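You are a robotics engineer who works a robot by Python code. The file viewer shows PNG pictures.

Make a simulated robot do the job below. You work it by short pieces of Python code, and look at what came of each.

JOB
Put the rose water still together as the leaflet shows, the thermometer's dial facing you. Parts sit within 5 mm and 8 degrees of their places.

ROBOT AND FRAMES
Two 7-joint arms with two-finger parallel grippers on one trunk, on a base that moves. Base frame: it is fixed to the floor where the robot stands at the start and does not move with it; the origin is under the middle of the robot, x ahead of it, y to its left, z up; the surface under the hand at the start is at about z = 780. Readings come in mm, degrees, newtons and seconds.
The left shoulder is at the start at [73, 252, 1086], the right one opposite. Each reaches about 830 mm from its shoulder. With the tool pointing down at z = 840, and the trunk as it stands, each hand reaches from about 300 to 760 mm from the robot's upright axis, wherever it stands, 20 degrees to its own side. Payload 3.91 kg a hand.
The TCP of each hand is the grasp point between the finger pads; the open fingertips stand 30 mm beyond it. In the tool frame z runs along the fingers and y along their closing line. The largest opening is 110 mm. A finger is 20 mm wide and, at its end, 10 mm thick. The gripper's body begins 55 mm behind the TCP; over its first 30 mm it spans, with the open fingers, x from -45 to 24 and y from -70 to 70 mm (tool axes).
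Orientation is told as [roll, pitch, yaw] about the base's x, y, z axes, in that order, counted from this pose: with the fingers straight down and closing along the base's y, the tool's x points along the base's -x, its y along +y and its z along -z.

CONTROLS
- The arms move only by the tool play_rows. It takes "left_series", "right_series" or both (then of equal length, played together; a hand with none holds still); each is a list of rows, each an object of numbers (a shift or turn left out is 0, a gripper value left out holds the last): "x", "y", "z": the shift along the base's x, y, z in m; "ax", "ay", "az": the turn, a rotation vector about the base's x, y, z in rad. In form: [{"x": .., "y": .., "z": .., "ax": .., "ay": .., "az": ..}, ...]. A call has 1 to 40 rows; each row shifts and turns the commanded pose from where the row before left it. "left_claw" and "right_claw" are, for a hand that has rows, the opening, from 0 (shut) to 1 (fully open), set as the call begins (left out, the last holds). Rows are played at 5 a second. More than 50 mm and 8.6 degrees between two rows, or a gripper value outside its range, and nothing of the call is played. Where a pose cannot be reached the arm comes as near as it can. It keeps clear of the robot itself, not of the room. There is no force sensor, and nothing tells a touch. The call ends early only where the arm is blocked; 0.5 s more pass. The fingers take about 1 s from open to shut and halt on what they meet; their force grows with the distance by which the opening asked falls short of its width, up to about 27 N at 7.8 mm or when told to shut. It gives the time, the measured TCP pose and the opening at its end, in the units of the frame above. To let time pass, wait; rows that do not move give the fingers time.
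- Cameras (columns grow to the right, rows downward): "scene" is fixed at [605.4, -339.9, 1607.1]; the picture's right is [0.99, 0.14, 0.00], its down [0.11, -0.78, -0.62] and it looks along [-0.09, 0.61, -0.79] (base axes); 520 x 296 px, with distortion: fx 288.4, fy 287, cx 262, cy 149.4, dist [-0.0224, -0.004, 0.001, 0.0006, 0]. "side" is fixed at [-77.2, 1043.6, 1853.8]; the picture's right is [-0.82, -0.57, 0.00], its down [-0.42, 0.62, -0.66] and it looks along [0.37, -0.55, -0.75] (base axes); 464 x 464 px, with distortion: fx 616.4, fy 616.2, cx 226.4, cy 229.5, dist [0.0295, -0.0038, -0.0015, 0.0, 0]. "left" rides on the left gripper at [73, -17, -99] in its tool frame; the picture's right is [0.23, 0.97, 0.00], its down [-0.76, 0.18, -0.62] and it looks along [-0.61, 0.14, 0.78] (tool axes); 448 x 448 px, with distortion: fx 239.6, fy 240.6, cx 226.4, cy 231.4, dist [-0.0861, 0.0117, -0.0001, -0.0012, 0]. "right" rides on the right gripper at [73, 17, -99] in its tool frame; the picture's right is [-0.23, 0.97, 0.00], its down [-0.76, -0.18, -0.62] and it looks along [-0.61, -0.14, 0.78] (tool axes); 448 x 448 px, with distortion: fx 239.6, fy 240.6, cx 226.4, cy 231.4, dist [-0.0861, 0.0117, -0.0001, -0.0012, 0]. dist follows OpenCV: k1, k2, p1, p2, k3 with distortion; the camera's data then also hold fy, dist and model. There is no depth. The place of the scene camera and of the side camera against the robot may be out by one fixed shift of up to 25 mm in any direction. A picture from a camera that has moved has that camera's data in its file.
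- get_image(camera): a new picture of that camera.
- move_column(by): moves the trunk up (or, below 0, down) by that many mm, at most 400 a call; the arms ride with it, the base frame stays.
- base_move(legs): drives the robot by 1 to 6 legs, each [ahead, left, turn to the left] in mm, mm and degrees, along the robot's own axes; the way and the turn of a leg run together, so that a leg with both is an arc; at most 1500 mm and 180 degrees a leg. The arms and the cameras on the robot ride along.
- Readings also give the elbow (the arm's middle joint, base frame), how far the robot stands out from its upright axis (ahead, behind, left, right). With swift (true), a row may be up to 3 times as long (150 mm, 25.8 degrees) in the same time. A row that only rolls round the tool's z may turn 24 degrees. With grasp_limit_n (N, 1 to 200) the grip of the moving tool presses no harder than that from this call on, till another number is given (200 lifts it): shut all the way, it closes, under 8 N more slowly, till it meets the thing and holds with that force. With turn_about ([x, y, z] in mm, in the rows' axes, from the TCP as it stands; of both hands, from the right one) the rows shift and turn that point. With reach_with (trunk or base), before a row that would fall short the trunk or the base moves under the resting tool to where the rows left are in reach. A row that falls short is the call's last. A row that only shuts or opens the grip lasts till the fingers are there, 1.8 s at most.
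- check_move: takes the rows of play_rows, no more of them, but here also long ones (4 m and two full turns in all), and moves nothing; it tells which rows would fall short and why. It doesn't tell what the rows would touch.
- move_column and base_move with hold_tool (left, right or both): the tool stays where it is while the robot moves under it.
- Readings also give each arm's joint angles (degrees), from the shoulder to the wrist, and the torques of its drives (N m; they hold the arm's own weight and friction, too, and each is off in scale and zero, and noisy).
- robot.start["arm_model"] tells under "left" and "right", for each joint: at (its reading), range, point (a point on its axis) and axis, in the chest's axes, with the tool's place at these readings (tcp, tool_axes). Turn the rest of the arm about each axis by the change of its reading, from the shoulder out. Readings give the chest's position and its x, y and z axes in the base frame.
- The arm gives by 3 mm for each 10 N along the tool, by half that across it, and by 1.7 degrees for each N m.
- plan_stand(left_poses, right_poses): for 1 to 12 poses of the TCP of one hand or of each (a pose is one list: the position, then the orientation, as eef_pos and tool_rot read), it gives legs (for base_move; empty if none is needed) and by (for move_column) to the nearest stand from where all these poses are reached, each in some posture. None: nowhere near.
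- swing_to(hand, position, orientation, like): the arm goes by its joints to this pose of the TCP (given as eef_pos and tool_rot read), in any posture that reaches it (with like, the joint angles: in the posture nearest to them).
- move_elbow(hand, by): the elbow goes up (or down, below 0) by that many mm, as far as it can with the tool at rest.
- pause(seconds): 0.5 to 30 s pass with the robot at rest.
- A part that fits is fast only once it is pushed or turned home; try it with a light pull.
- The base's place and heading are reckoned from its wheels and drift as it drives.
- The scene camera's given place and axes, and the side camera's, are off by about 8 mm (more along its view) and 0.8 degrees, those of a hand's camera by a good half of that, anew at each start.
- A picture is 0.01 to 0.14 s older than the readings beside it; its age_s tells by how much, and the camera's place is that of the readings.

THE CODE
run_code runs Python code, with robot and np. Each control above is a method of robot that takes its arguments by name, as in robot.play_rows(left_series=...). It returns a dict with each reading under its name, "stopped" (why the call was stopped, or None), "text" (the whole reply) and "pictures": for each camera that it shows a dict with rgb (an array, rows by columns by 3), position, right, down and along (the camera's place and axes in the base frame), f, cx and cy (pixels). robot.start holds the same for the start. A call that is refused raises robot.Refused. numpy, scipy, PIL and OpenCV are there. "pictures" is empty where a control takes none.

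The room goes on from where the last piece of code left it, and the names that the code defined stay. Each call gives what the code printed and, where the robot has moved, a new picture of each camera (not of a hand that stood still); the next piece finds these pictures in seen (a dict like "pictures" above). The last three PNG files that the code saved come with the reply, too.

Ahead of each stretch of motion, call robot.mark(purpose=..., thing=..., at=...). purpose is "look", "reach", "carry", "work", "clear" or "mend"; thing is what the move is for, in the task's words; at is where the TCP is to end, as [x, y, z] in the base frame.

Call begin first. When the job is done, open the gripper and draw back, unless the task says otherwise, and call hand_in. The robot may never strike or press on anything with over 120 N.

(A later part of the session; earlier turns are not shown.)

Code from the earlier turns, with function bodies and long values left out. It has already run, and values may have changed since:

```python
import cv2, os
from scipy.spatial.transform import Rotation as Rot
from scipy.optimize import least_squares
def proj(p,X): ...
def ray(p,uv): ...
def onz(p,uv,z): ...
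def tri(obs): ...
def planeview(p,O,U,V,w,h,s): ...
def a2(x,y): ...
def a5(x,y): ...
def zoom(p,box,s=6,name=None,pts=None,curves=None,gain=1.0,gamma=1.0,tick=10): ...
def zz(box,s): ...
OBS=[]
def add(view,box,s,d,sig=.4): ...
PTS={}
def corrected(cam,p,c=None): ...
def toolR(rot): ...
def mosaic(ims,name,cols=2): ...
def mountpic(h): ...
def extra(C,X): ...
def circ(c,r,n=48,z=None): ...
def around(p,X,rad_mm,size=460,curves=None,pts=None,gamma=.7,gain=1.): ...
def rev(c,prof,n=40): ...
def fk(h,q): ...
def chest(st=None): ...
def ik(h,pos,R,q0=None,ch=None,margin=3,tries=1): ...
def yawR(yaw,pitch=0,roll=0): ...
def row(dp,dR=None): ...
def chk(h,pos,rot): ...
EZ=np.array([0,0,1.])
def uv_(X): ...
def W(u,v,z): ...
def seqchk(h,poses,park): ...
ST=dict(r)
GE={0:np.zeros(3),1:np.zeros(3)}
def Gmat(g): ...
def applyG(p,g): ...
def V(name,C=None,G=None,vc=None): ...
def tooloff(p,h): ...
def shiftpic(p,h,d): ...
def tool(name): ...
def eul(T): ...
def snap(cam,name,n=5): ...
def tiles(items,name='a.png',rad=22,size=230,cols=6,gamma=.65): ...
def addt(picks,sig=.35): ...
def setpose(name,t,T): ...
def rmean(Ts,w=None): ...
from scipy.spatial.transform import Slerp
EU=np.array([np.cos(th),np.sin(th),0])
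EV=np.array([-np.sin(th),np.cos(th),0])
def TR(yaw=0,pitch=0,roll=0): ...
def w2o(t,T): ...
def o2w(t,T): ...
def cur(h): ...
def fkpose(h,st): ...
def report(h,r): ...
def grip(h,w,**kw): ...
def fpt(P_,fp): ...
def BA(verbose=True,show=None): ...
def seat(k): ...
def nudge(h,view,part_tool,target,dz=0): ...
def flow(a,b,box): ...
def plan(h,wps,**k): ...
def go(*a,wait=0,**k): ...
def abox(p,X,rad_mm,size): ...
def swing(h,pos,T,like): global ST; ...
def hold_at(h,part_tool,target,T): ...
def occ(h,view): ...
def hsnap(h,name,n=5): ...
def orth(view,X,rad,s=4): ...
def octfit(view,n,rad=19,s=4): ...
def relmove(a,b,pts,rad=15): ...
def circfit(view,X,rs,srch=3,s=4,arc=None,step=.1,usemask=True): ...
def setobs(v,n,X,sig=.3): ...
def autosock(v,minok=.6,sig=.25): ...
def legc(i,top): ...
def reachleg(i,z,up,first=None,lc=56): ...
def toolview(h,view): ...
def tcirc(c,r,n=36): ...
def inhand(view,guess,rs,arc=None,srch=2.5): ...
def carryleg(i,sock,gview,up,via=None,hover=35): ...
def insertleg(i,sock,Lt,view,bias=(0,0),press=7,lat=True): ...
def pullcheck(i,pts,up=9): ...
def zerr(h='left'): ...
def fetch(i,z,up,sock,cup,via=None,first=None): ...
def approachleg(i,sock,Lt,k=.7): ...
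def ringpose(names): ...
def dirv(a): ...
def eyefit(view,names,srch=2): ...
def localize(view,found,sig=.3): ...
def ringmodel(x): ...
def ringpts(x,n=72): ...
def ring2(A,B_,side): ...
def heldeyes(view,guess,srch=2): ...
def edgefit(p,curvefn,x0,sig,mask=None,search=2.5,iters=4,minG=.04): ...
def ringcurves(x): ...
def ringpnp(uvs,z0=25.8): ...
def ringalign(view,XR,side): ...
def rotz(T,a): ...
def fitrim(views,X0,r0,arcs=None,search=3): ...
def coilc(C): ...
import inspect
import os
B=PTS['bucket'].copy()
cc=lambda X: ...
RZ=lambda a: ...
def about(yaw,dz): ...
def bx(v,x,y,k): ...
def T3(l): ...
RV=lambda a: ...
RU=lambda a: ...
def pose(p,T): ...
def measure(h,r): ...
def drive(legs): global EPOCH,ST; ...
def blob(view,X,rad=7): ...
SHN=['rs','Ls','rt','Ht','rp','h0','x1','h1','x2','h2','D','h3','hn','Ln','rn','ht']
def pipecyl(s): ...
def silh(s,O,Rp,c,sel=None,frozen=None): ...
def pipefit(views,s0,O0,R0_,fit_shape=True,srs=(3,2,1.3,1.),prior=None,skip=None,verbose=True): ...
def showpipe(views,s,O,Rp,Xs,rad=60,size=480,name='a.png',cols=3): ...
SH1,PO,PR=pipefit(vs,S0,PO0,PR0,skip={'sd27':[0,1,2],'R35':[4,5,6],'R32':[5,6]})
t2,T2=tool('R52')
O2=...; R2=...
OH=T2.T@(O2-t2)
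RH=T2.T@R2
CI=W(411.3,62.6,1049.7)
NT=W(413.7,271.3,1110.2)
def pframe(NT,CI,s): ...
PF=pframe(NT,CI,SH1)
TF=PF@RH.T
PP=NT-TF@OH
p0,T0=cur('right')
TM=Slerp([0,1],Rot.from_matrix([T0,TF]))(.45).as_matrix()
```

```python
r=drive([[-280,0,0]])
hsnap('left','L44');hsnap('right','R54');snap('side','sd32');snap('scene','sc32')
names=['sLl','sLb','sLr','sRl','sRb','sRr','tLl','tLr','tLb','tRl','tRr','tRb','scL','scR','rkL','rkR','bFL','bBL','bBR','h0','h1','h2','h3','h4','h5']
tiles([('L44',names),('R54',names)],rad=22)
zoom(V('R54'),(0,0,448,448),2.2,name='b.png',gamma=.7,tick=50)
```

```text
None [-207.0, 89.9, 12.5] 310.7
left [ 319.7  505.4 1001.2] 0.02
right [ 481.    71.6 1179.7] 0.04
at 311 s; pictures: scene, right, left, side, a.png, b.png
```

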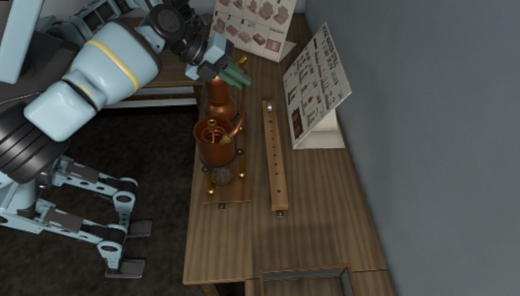

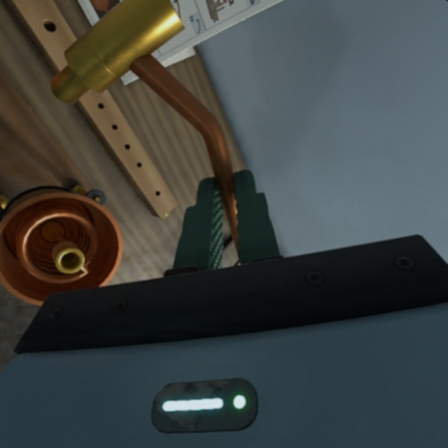

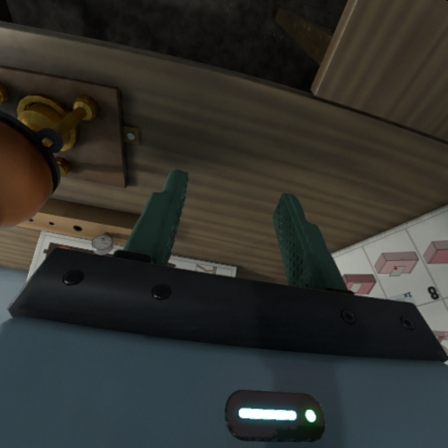

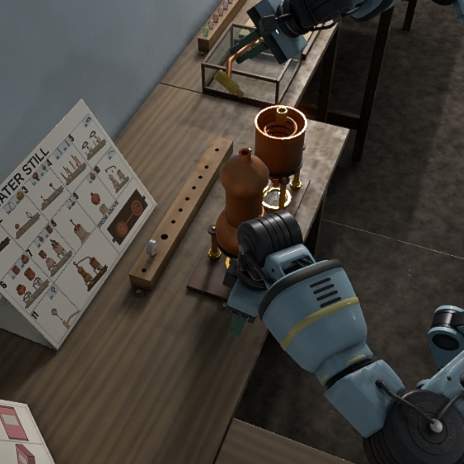

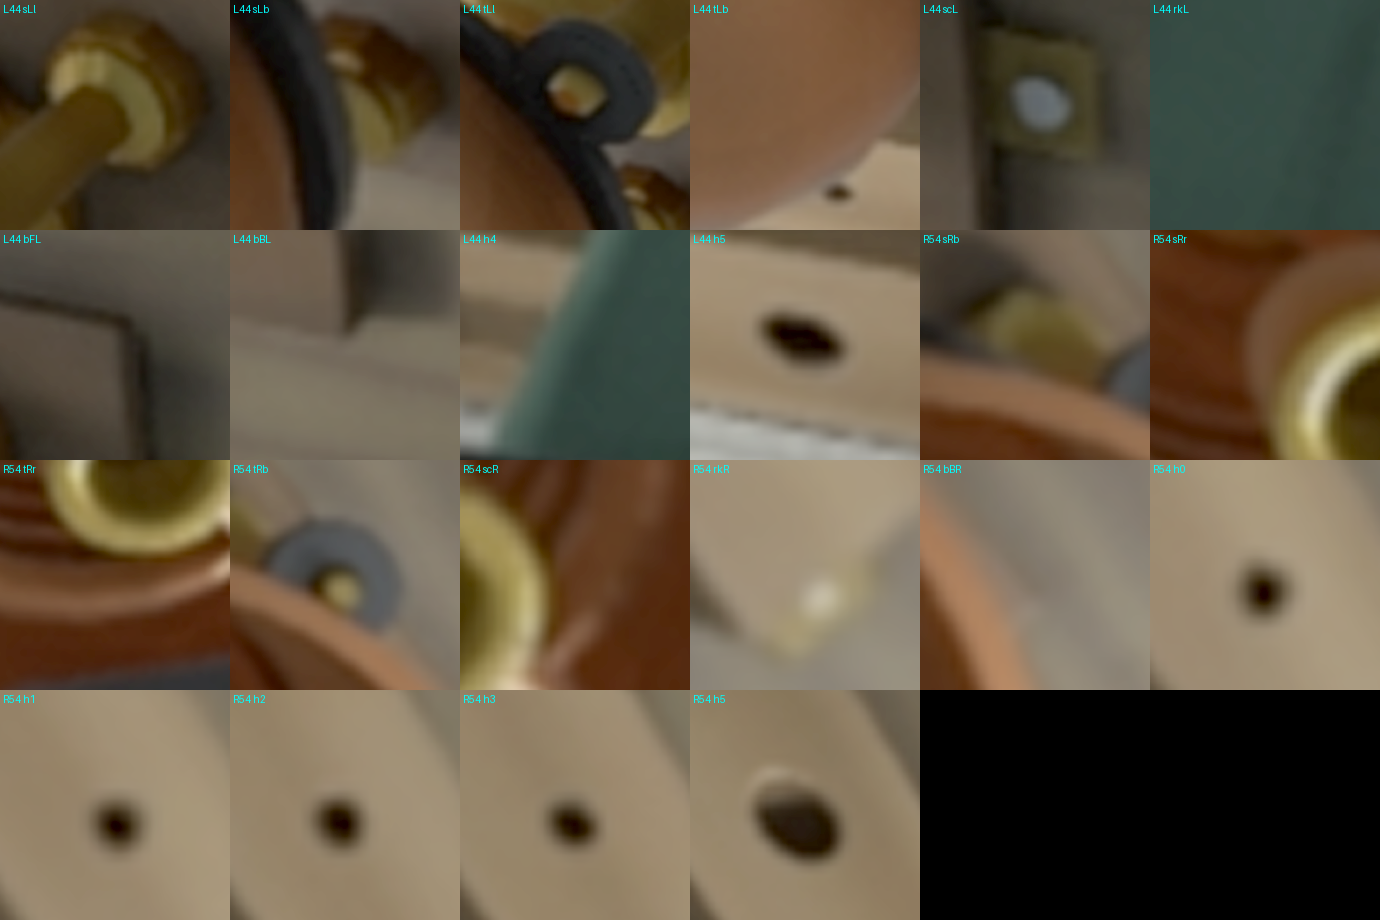

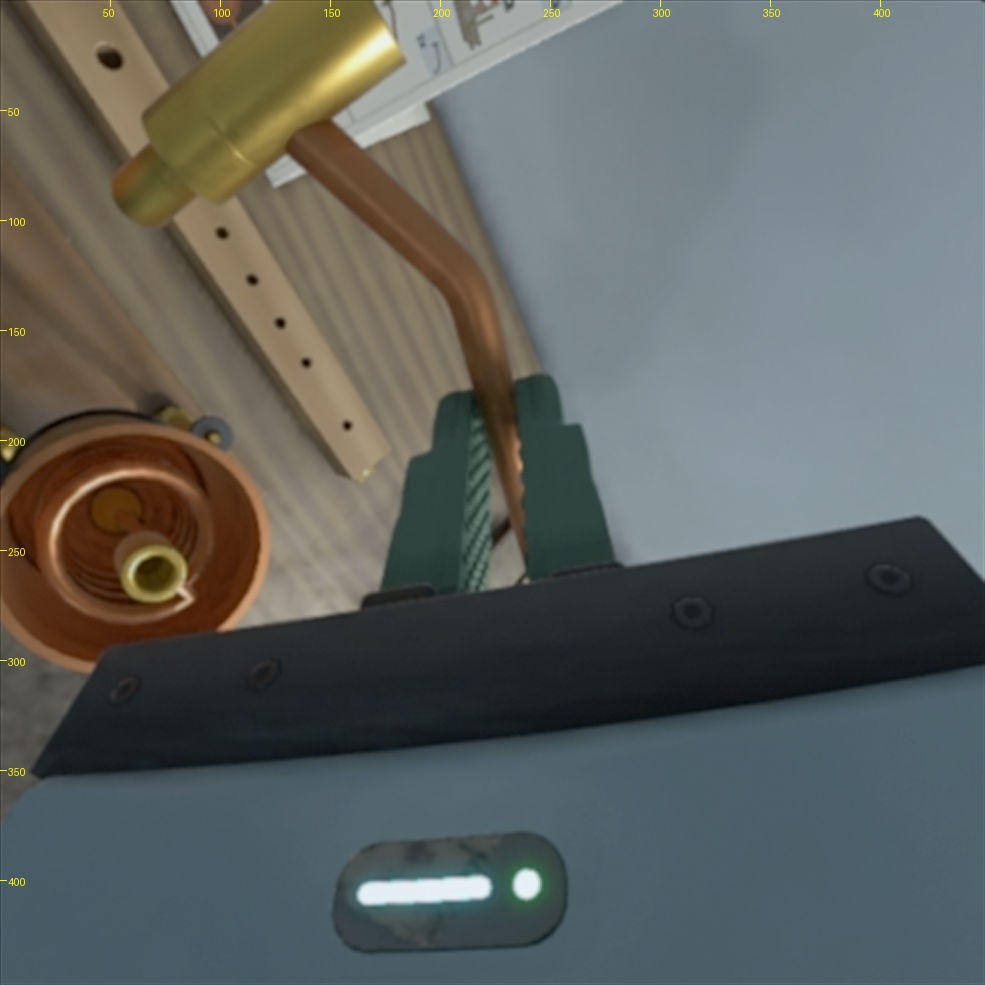

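```python
addt([(1041,104),(575,100,.6),(350,334,.6),(131,322,.6),(339,592,.4)])
for v,l in {'R54':[0,1,2,3,5],'L44':[5]}.items():
    for i in l:
        n='h%d'%i;q_=blob(v,PTS[n],9 if i<5 else 12)
        if q_ is not None: OBS.append((v,n,q_,.35))
BA();print(GE)
print(uv_(cur('right')[0]),uv_(cur('left')[0]))
CI2,rr=fitrim(['R54','sd32','sd27','sc27','R40'],CI,[11,7.2],search=1.3)
print(circfit('R54',CI,[(10.8,-1),(7.2,1)],srch=3)[1:],circfit('R54',B,[(49.3,1),(53.3,0)],arc=[(-80,160)],srch=3)[1:])
t,T=tool('R54');SH3,O3,R3=pipefit(['R54','sd32','sc32'],SH1,t+T@OH,T@RH,fit_shape=False,skip={'sd32':[4,5,6],'sc32':[0,2]},prior=np.array([2,2,2,1.5,1.5,1.5]))
print(T.T@(O3-t),np.degrees(Rot.from_matrix(T.T@R3@RH.T).as_rotvec()))
pp=lambda O,R,x,h:O+R@np.array([x,0,h])
showpipe(['R54','sd32','sc32'],SH1,O3,R3,[pp(O3,R3,30,30),pp(O3,R3,40,30),pp(O3,R3,180,-20)],rad=70,size=600,cols=3)
```

```text
left [-3.46  0.6  -0.54  0.12 -0.15  0.01] [0.2  0.44 0.61 0.06 0.05 0.04]
right [-1.22  3.43  1.41 -0.53  0.14  0.02] [0.2  0.44 0.62 0.07 0.05 0.04]
{1: [0.59, -3.13, -0.24], 2: [-0.44, -3.57, -0.19], 3: [3.31, -2.8, -0.18]} finger [-0.26, 0.84, -0.17] res 0.49
rms 0.228 [('L0', 'bBR', [1.1, -0.3]), ('R1', 'bBL', [-1.4, 1.6]), ('R21', 'bFL', [1.0, -1.2]), ('L44', 'bFL', [-1.1, 1.2])]
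{'L41': [0.01, -0.21, -0.08, -0.03, 0.0, -0.01], 'L26': [0.25, -0.18, 0.31, -0.03, -0.04, 0.0], 'L44': [0.32, 0.0, -0.05, 0.01, 0.01, 0.04], 'R54': [-0.32, -0.01, 0.01, 0.01, 0.04, -0.0]}

{0: array([0., 0., 0.]), 1: array([ 0.6, -3.1, -0.2]), 2: array([-0.4, -3.6, -0.2]), 3: array([ 3.3, -2.8, -0.2])}
[ 485.1   71.5 1179.7] [ 323.4  505.1 1001.2]
rim [ 411.4   63.  1052.8] [10.8  7.8] n 333 med 0.26
(1.36, [0.8, -2.1]) (0.99, [0.2, -1.0])
O [ 464.8  154.1 1138.2] n [65, 56, 90] med 0.27 
[ 71.9 -61.1  16.6] [-1.5 -0.8 -0.1]
at 311 s; pictures: a.png
```

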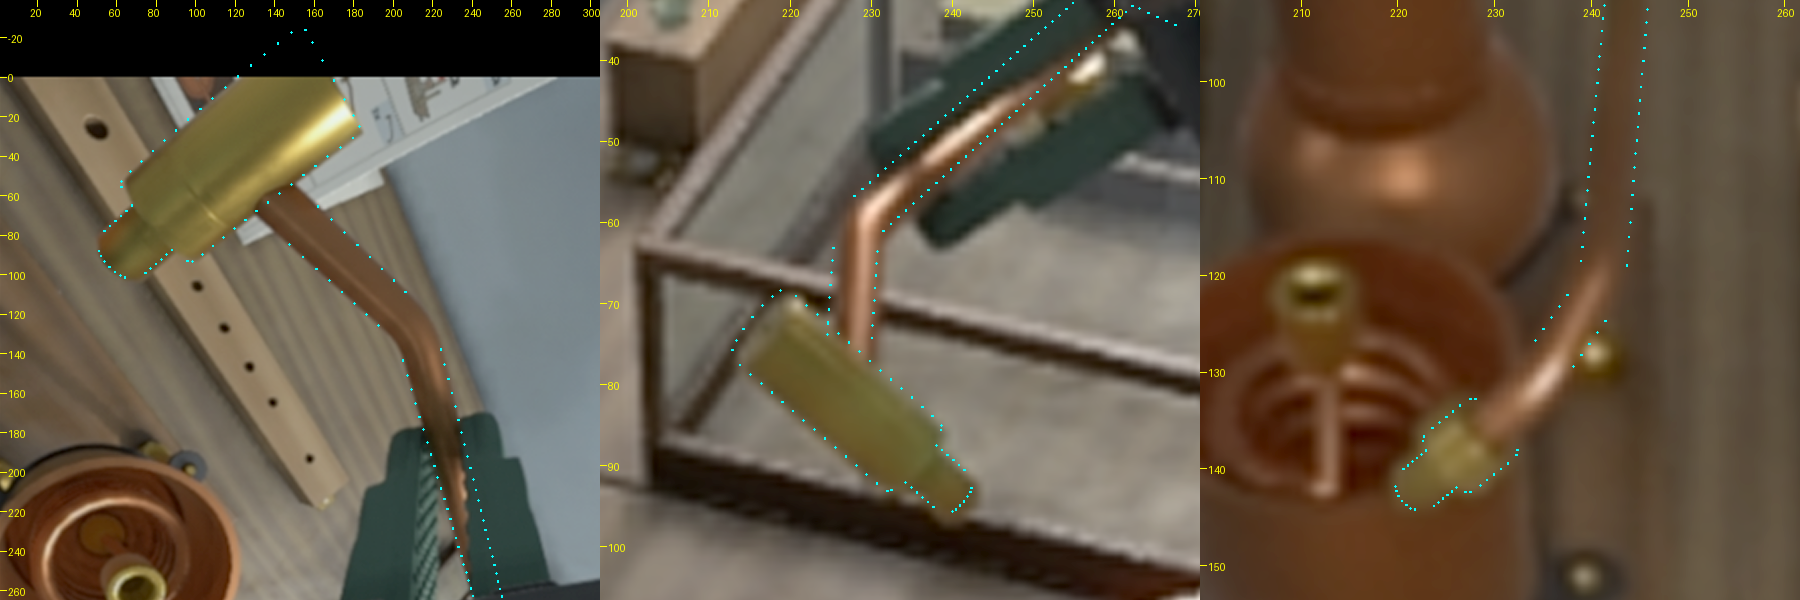

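```python
src=inspect.getsource(pipefit).replace('verbose=True):','verbose=True,VV=None):').replace('p=V(v);','p=(VV or V)(v);');exec(src)
def intool(v,ref):
    p=dict(V(v));t,T=tool(ref);p['position']=T.T@(p['position']-t)
    for k in('right','down','along'): p[k]=T.T@p[k]
    return p
REF={'R52':'R52','sd30':'R52','sc30':'R52','R53':'R53','sd31':'R53','sc31':'R53','R54':'R54','sd32':'R54','sc32':'R54'}
skip={'sd30':[1,3],'sc30':[0,1,2],'sd31':[3,4,5,6],'sc31':[0,1,2],'sd32':[4,5,6],'sc32':[0,2]}
S1=SH1.copy();S1[SHN.index('rn')]=10;S1[SHN.index('rs')]=6;S1[SHN.index('rt')]=9.3
SH4,OH4,RH4=pipefit(list(REF),S1,OH,RH,skip=skip,VV=lambda v:intool(v,REF[v]),srs=(2,1.5,1.,1.))
print(OH4,np.degrees(Rot.from_matrix(RH4@RH.T).as_rotvec()))
q4=dict(zip(SHN,SH4))
for n,(x_,h_) in {'tip':(0,0),'top':(0,q4['Ht']),'b1':(q4['x1'],q4['h1']),'b2':(q4['x2'],q4['h2']),'tipN':(q4['D'],q4['ht'])}.items(): print(n,pp(OH4,RH4,x_,h_).round(1))
mosaic([around(intool(v,REF[v]),pp(OH4,RH4,*c),rad,480,curves=[silh(SH4,OH4,RH4,intool(v,REF[v])['position'])[0][:,:3]]) for v,c,rad in [('R53',(20,30),60),('sd31',(20,30),60),('sd32',(20,30),60),('sc31',(195,-25),60),('sc32',(195,-25),60),('sd30',(195,-25),60)]],'a.png',3)
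```

```text
O [ 56.4 -75.9  17.6] n [76, 46, 86, 78, 29, 86, 76, 66, 99] med 0.22 {'rs': 5.5, 'Ls': 16.1, 'rt': 9.5, 'Ht': 62.3, 'rp': 4.8, 'h0': 36.2, 'x1': 49.8, 'h1': 50.4, 'x2': 190.8, 'h2': 9.0, 'D': 210.8, 'h3': -8.8, 'hn': -31.2, 'Ln': 12.2, 'rn': 9.2, 'ht': -57.6}
[ 71.8 -61.7  17.6] [-3.  -0.6  0.2]
tip [ 71.8 -61.7  17.6]
top [89.4 -2.1 22.1]
b1 [38.3  0.6 21.8]
b2 [-108.7    1.    20.3]
tipN [-146.7  -57.    15.7]
at 311 s; pictures: a.png
```

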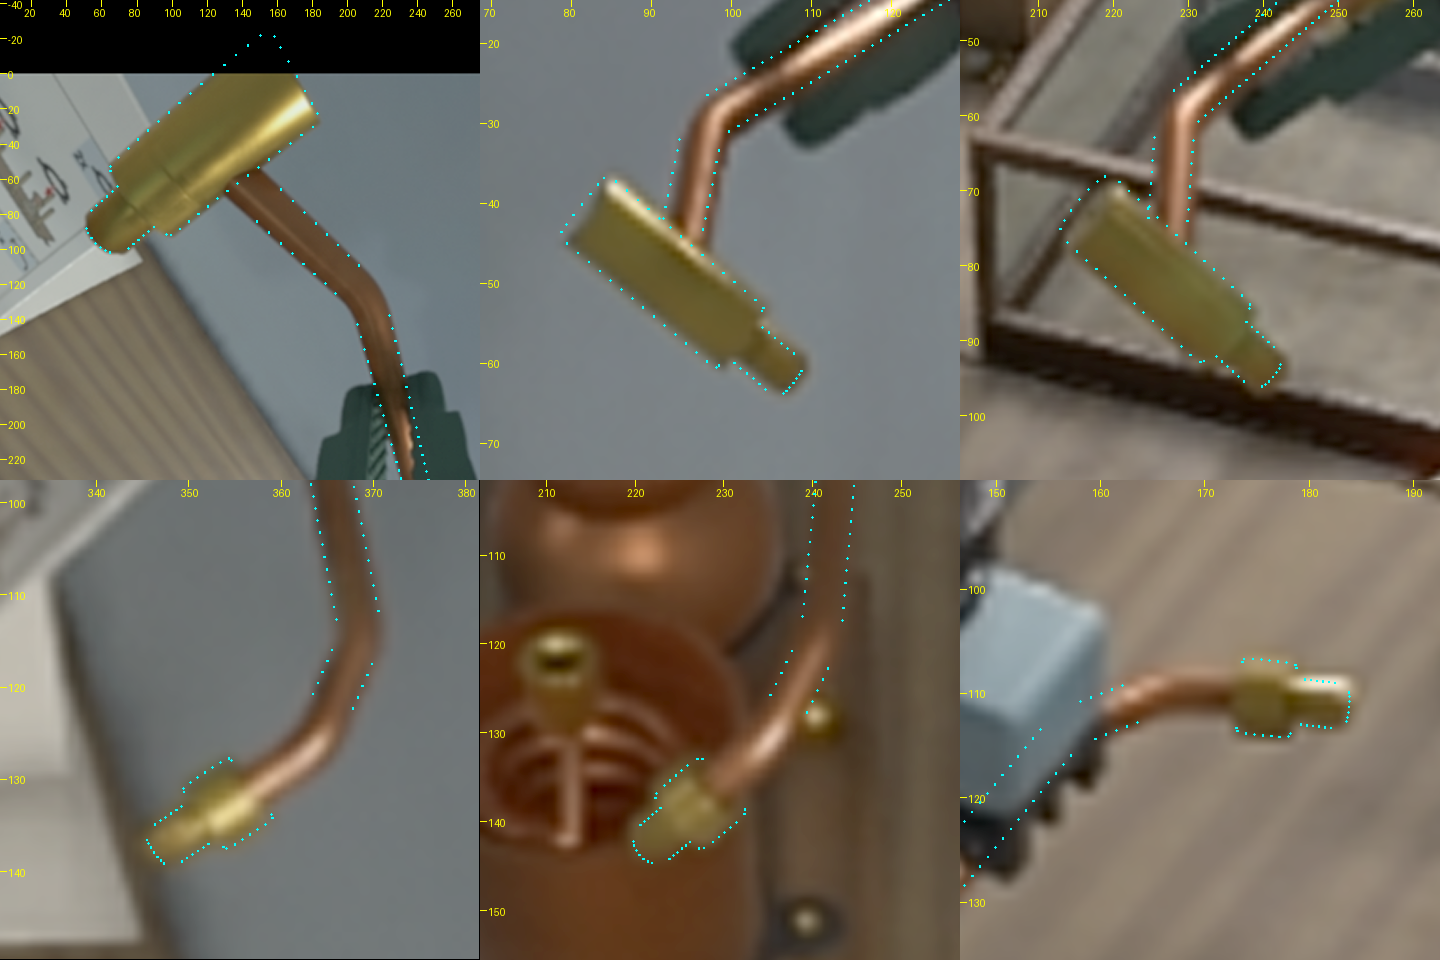

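```python
RH5=Slerp([0,1],Rot.from_matrix([RH,RH4]))(.55).as_matrix();OH5=np.array([71.8,-61.4,17.1])
CI=W(411.4,62.6,1052.5);PTS['inlet']=CI
PF=pframe(NT,CI,SH4);TF=PF@RH5.T;PP=NT-TF@OH5
OF=W(1.8,1.2,2.)
H=PP+[0,0,13]-OF;print(uv_(H))
p0,T0=cur('right')
TM2=Slerp([0,1],Rot.from_matrix([T0,TF]))(.85).as_matrix()
robot.mark(purpose='carry',thing='swan-neck pipe',at=w2o(PP-[0,0,15],TF)[0].tolist())
r=go(right=[(H+W(8,-14,32),TM2,40,14),(H+[0,0,12],TF,24,8),(H,TF,10)])
if r:
    hsnap('right','R55');snap('side','sd33');snap('scene','sc33')
    t,T=tool('R55');O5,R5=t+T@OH5,T@RH5
    print(uv_(O5),uv_(pp(O5,R5,q4['D'],q4['ht'])))
    def showall(vs,O,R,name='a.png',N=NT,C=CI):
        mosaic([around(V(v),X_,rad,560,curves=[silh(SH4,O,R,V(v)['position'])[0][:,:3],circ(N,10.5),circ(C,10.8)]) for v,X_,rad in [(vs[0],N+[0,0,25],55),(vs[1],N+[0,0,25],55),(vs[2],N+[0,0,25],55),(vs[1],C+[0,0,20],50),(vs[2],C+[0,0,20],50)]],name,3)
    showall(['R55','sd33','sc33'],O5,R5)
```

```text
roll -0.18 len 216.5 218.5
[ 388.4  184.3 1157.4]
right cmd [ 388.4  184.3 1157.4] | eef [2.0, 2.6, 3.1] [0.26, -0.03, 0.33] cam [2.0, 1.0, 4.0] [0.24, -0.09, 0.22] fk [2.1, 2.0, 1.7] [0.13, -0.09, 0.28] | grip 10.1 q [154.0, -1.0, -112.0, 104.0, -153.0, 94.0, 43.0] tq [17.03, 3.84, 6.53, -4.3, -1.08, 0.63, 0.01] chest [-150.6, 99.9, 1096.9]
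rows 12 t 313.4
[ 413.5  272.2 1125.1] [ 412.3   61.9 1066. ]
at 313 s; pictures: scene, right, side, a.png
```

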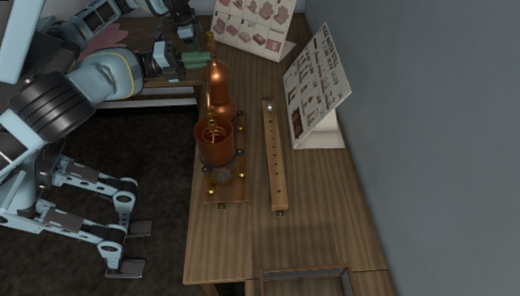

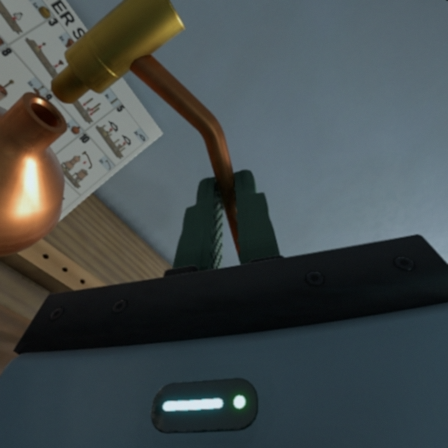

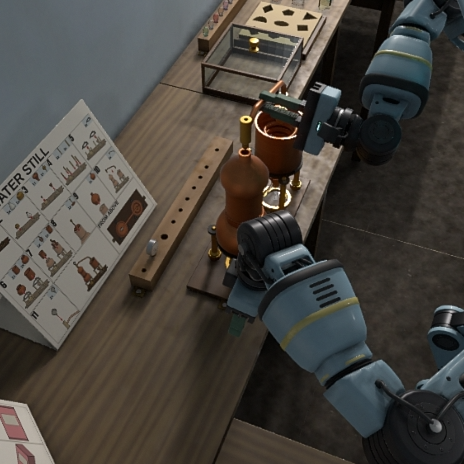

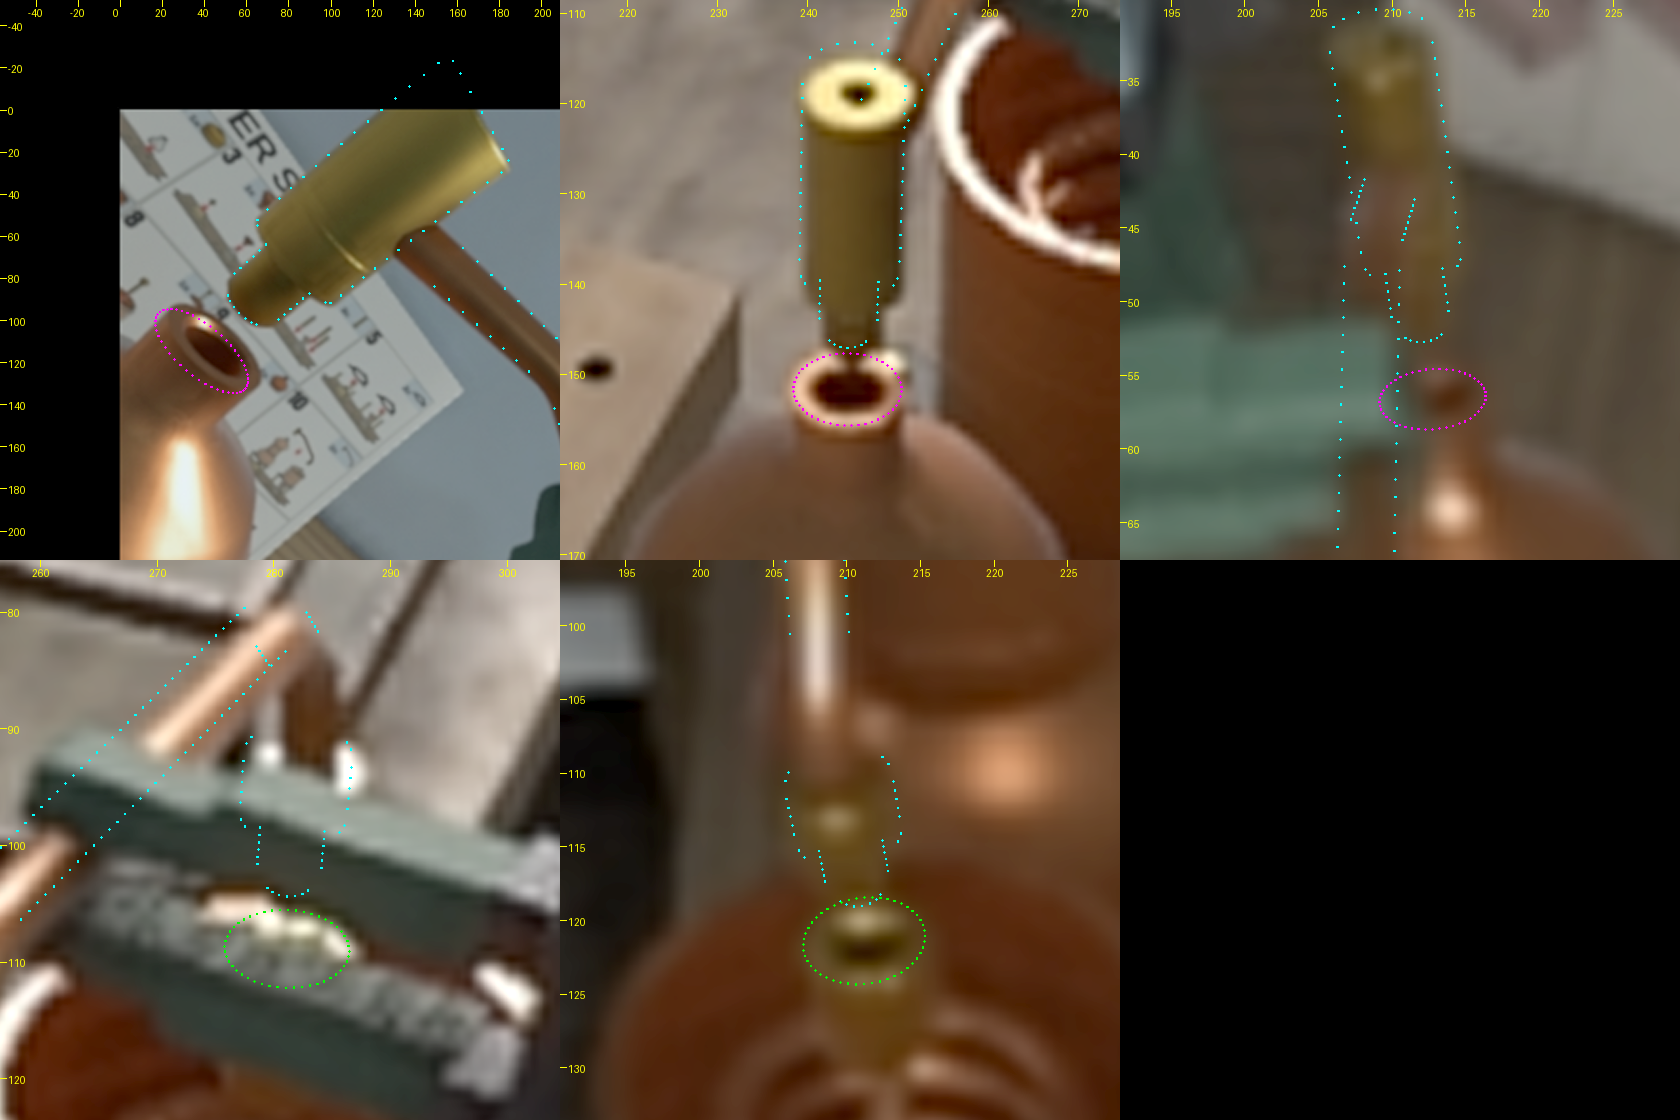

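```python
for n in ['h1','h2','h3','lfTR']: print(n,proj(V('R55'),PTS[n])[0].round(1),blob('R55',PTS[n],9) if n[0]=='h' else '')
N2,rr=fitrim(['sd27','sd33','sc27','L41'],NT,[10.5,7.2],search=1.2)
mosaic([zoom(V('R55'),(5,60,115,150),8,gamma=.6),zoom(V('sd33'),(230,110,262,162),14,gamma=.8,tick=5),zoom(V('sc33'),(200,100,224,130),24,gamma=.6,tick=5),zoom(V('R55'),(30,110,190,300),3.8,gamma=.7)],'a.png',2)
```

```text
h1 [ 98.3 292.2] None
h2 [ 82.1 281.4] [ 82.  281.2]
h3 [ 64.6 269.5] [ 64.4 269.2]
lfTR [163.5 134. ] 
rim [ 413.8  271.5 1111.6] [10.8  7.4] n 281 med 0.14
at 313 s; pictures: a.png
```

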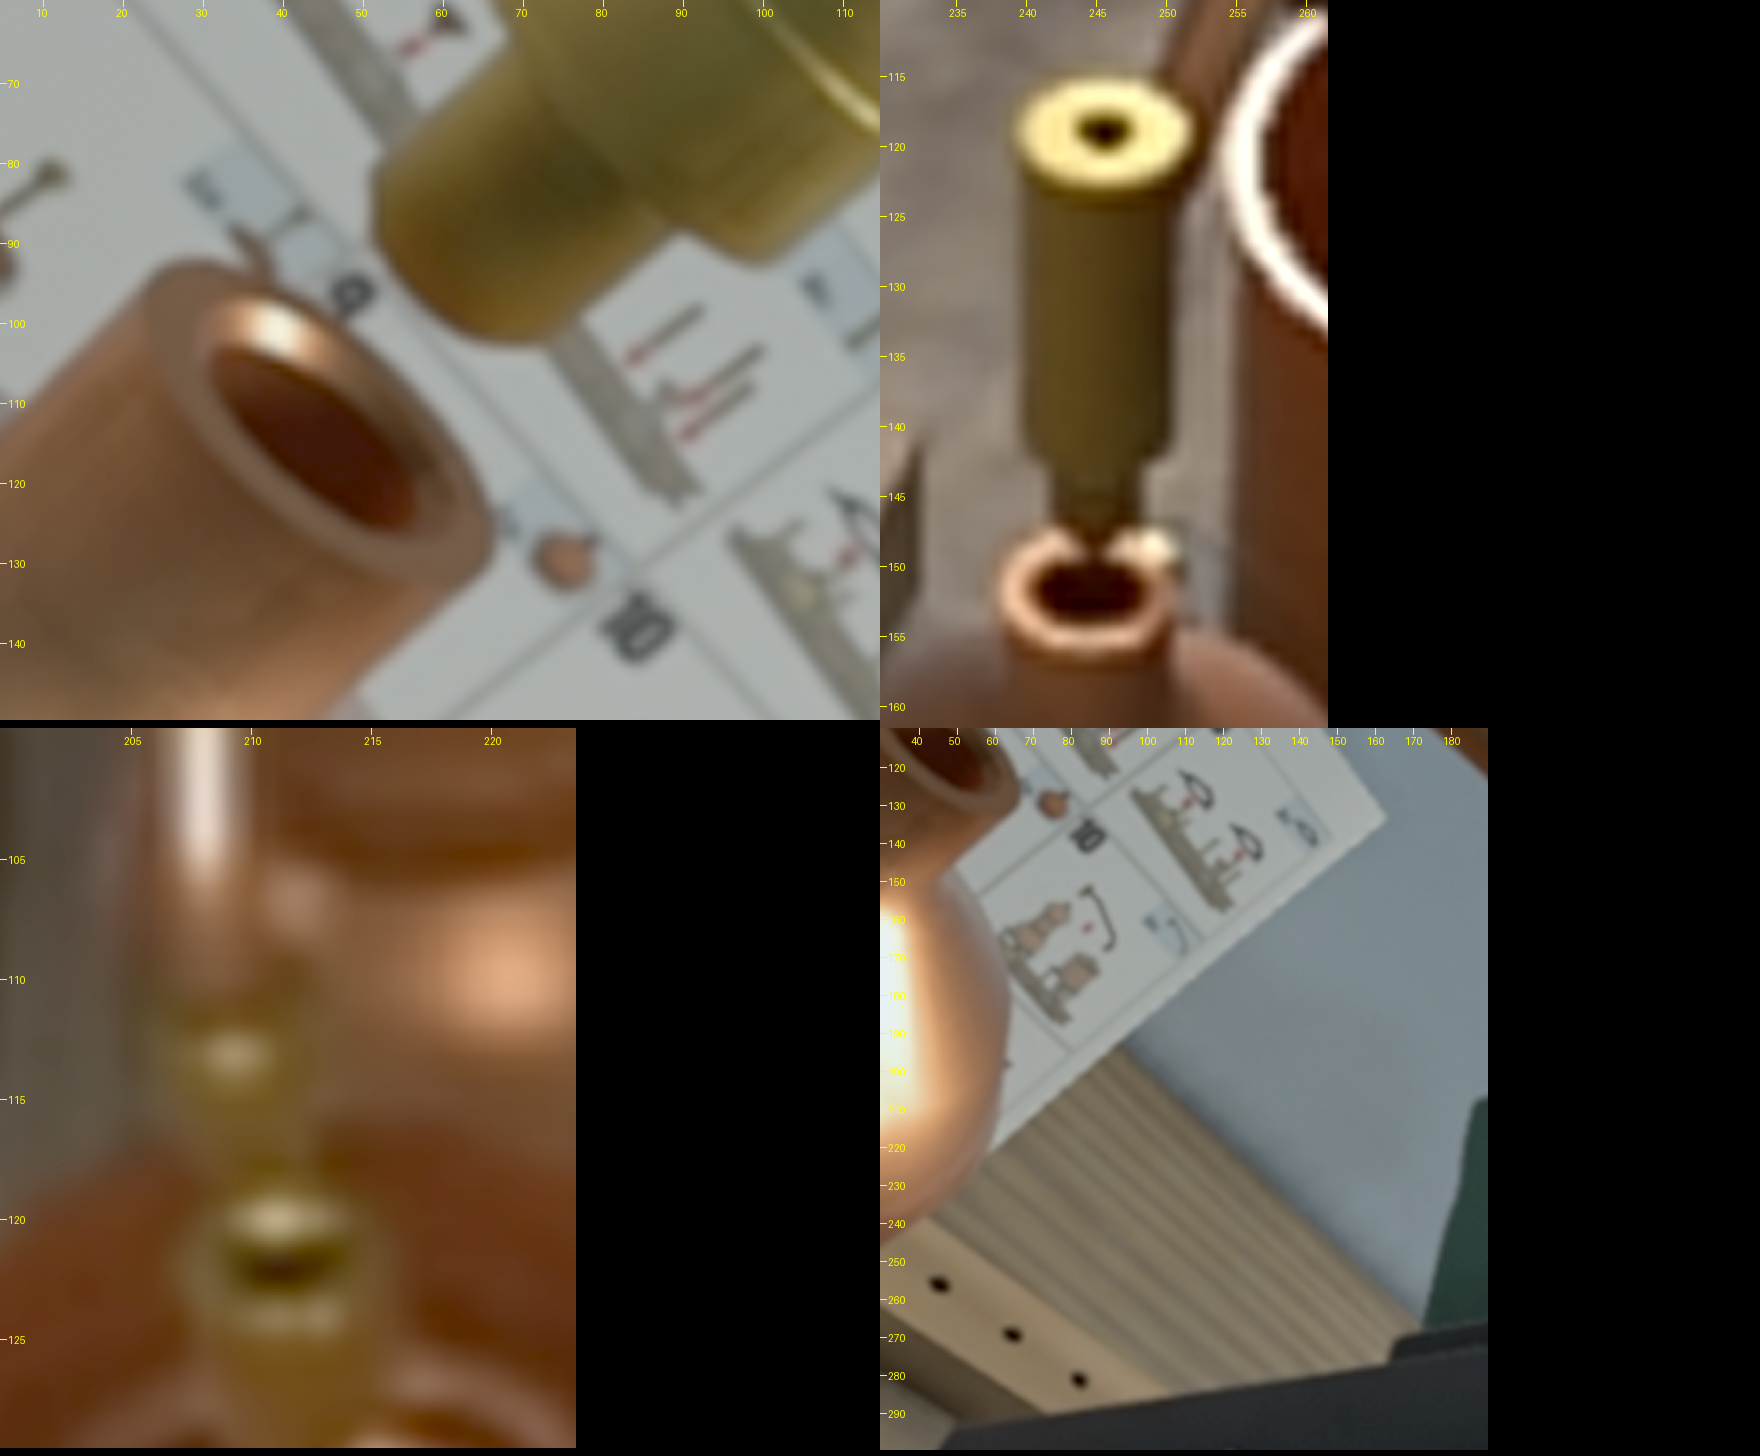

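```python
NT=N2.copy();PTS['neck']=NT
t,T=tool('R55');p=V('R55')
# fit the neck's top circle in the hand picture at several depths
def ellfit(view,X,rs,free,sr=2.5):
    p=V(view);I=cv2.GaussianBlur(np.log(p['rgb'].astype(np.float32)+10),(0,0),.7);x=np.zeros(len(free));F=np.array(free).T
    for it in range(4):
        D=[]
        for k,r_ in enumerate(rs):
            c=circ(X+F@x,r_,72);uv=proj(p,c);tg=np.roll(uv,-1,0)-np.roll(uv,1,0);n=np.c_[tg[:,1],-tg[:,0]];n/=np.linalg.norm(n,axis=1,keepdims=True)
            off=np.arange(-1,1.01,.05)*(sr if it<2 else 1.3);f=lambda o:cv2.remap(I,*[(uv[:,j,None]+n[:,j,None]*o[None]).astype(np.float32) for j in(0,1)],cv2.INTER_CUBIC)
            G=np.linalg.norm(f(off+.5)-f(off-.5),axis=2);j=G.argmax(1);ok=(G.max(1)>.08)&(j>0)&(j<len(off)-1);D.append((r_,ok,uv+n*off[j][:,None],n))
        o=least_squares(lambda y:np.concatenate([((proj(p,circ(X+F@y,r_,72))-T_)*n).sum(1)[ok]/.4 for r_,ok,T_,n in D]),x,loss='cauchy');x=o.x
    return X+F@x,len(o.fun),np.median(np.abs(o.fun)*.4).round(2)
N5,n_,m_=ellfit('R55',NT+[0,0,1.2],[10.7,7.5],[EV,EZ]);print(uv_(N5),n_,m_)
N6,n_,m_=ellfit('R55',N5,[10.7,7.5],[EU,EV,EZ]);print(uv_(N6),n_,m_)
s_,O6,R6=pipefit(['R55','sd33','sc33'],SH4,O5,R5,fit_shape=False,skip={'sd33':[5,6],'sc33':[0,2]},prior=np.array([2,2,2,1.5,1.5,1.5]),srs=(2,1.5,1,1))
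print(uv_(O6),uv_(pp(O6,R6,q4['D'],q4['ht'])),uv_(R6[:,2]*57.3))
s_,O7,R7=pipefit(['sd33','sc33'],SH4,O5-[0,0,1.5],R5,fit_shape=False,skip={'sd33':[5,6],'sc33':[0,2]},prior=np.array([2,2,2,1.5,1.5,1.5]),srs=(2,1.5,1,1))
print(uv_(O7),uv_(pp(O7,R7,q4['D'],q4['ht'])),uv_(R7[:,2]*57.3))
print(uv_(tri([(V('sd33'),(245.6,118.9)),(V('sc33'),(209.3,33.3))])[0]),uv_(pp(O5,R5,0,q4['Ht'])))
mosaic([zoom(p,(5,60,115,150),8,gamma=.6,curves=[proj(p,circ(N5,10.7)),proj(p,circ(N5,7.5)),proj(p,silh(SH4,O5,R5,p['position'])[0][:,:3]),proj(p,np.array([O5-[0,0,k] for k in range(0,16)]))]),zoom(V('sc33'),(200,100,224,130),24,gamma=.6,tick=5,curves=[proj(V('sc33'),circ(CI,10.8)),proj(V('sc33'),circ(CI,6)),proj(V('sc33'),silh(SH4,O5,R5,V('sc33')['position'])[0][:,:3])])],'a.png',2)
```

```text
[ 413.8  270.4 1113.2] 126 0.33
[ 413.7  270.4 1113.3] 124 0.29
O [ 412.7  271.8 1124.5] n [69, 68, 90] med 0.2 
[ 412.7  271.8 1124.5] [ 414.    61.2 1066.4] [ 0.6 -0.1 57.3]
O [ 413.5  269.9 1120.1] n [109, 92] med 0.23 
[ 413.5  269.9 1120.1] [ 413.6   59.5 1061.4] [-0.2 -0.3 57.3]
[ 412.9  271.8 1183.4] [ 413.5  271.7 1187.4]
at 313 s; pictures: a.png
```

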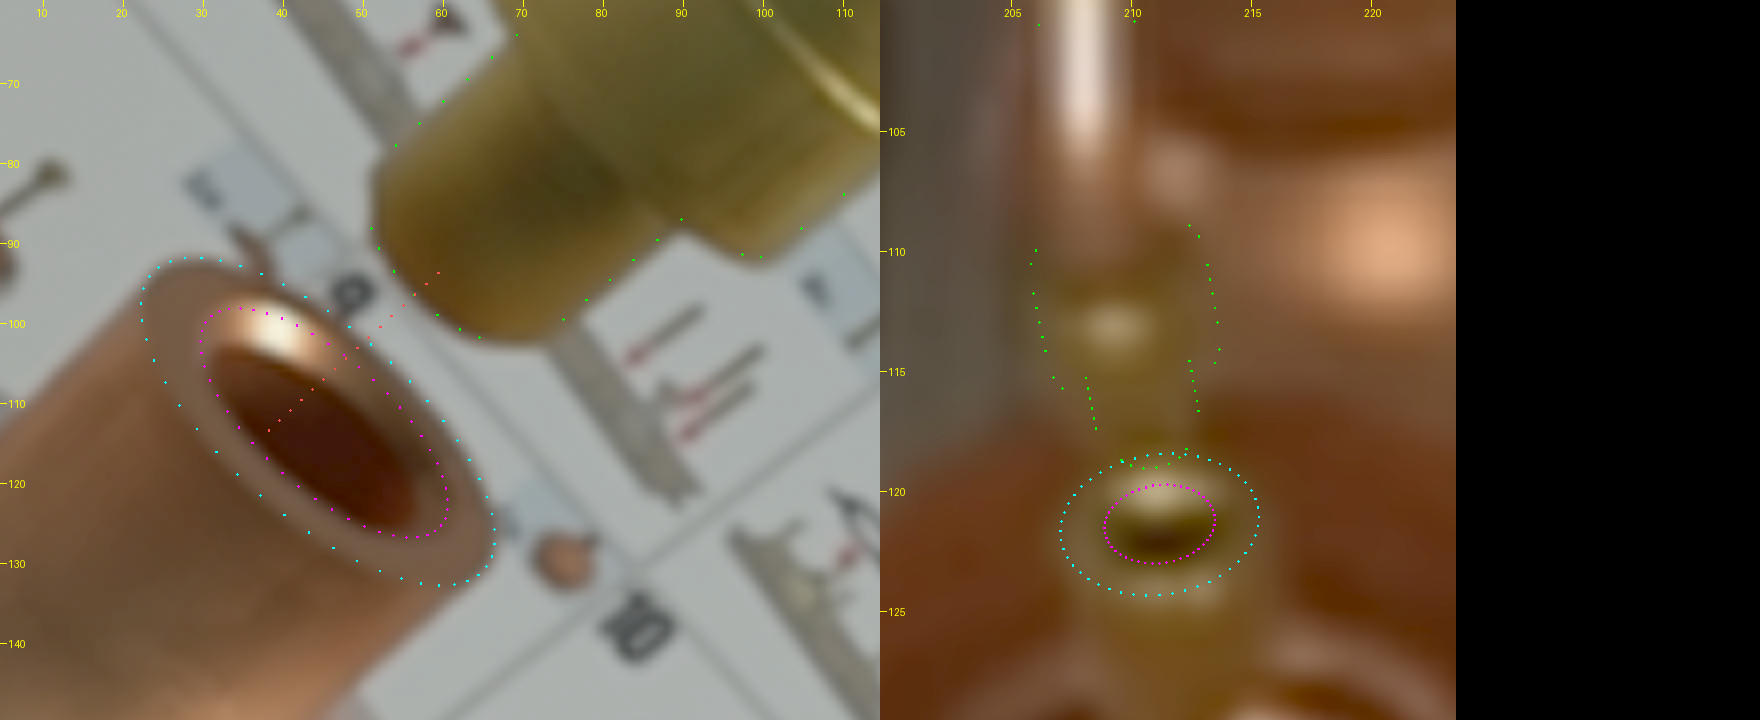

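```python
P=cur('right')[0]+W(.3,-1.0,0)
z55=zerr('right')
r=go(right=[(P+[0,0,-6],TF,6,2),(P+[0,0,-17],TF,3.5)])
hsnap('right','R56');snap('side','sd34');snap('scene','sc34')
t,T=tool('R56');O5,R5=t+T@OH5,T@RH5
print('zerr',z55,zerr('right'),uv_(O5),uv_(pp(O5,R5,q4['D'],q4['ht'])),flow('R55','R56',(90,10,190,70)),flow('R55','R56',(150,70,235,170)))
print(flow('sc33','sc34',(204,119,219,130)),flow('sd33','sd34',(225,155,265,200)))
mosaic([zoom(V('R56'),(5,30,135,150),6,gamma=.6),zoom(V('sd34'),(230,110,262,162),14,gamma=.8,tick=5),zoom(V('sc34'),(200,100,224,130),24,gamma=.6,tick=5)],'a.png',3)
```

```text
right cmd [ 388.7  183.3 1140.4] | eef [1.7, 1.5, 4.3] [0.16, -0.41, 0.22] cam [1.9, 1.9, 4.8] [0.04, -0.47, 0.12] fk [2.2, 1.0, 4.3] [0.06, -0.46, 0.04] | grip 10.1 q [153.0, -1.0, -113.0, 104.0, -154.0, 95.0, 44.0] tq [14.87, 3.51, 4.86, -2.97, -0.33, 0.32, 0.08] chest [-150.9, 100.0, 1097.0]
rows 5 t 314.7
zerr 3.519198556354695 4.528148572470627 [ 414.   270.9 1109.1] [ 412.8   60.4 1050.5] [0.0, 0.1, 1.0] [0.02, -0.15, 0.98]
[-0.08, -0.15, 0.75] [0.04, 0.05, 0.92]
at 315 s; pictures: scene, right, side
```

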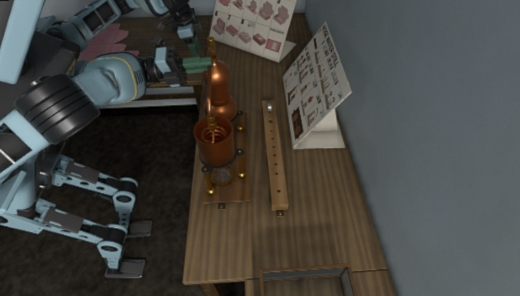

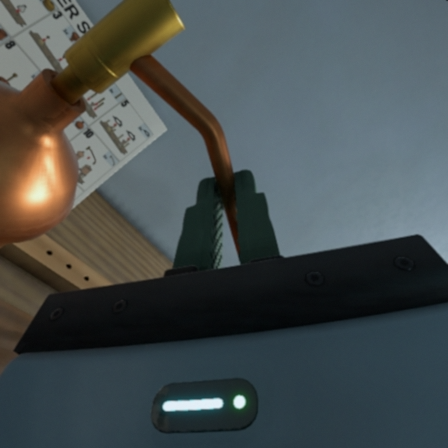

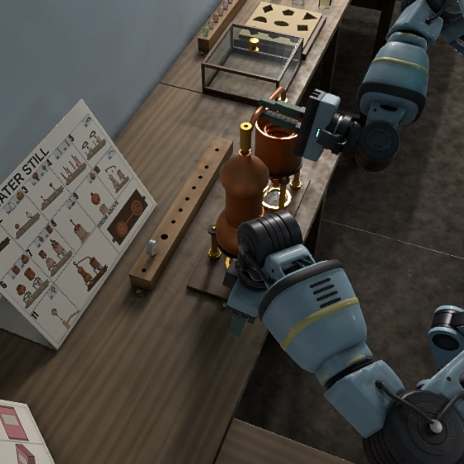

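View a.png

```text
The path a.png is not an absolute path, it should start with `/`. Maybe you meant /a.png?
```

```python
mosaic([zoom(V('R56'),(5,30,135,150),5,gamma=.6),zoom(V('sd34'),(230,110,262,162),12,gamma=.8,tick=5),zoom(V('sc34'),(200,104,224,130),24,gamma=.6,tick=5),zoom(V('sc33'),(200,104,224,130),24,gamma=.6,tick=5),zoom(V('sd34'),(265,85,300,125),15,gamma=.7,tick=5)],'c.png',3)
print(os.getcwd())
```

```text
/workdir/runs/start0
at 315 s; pictures: c.png
```

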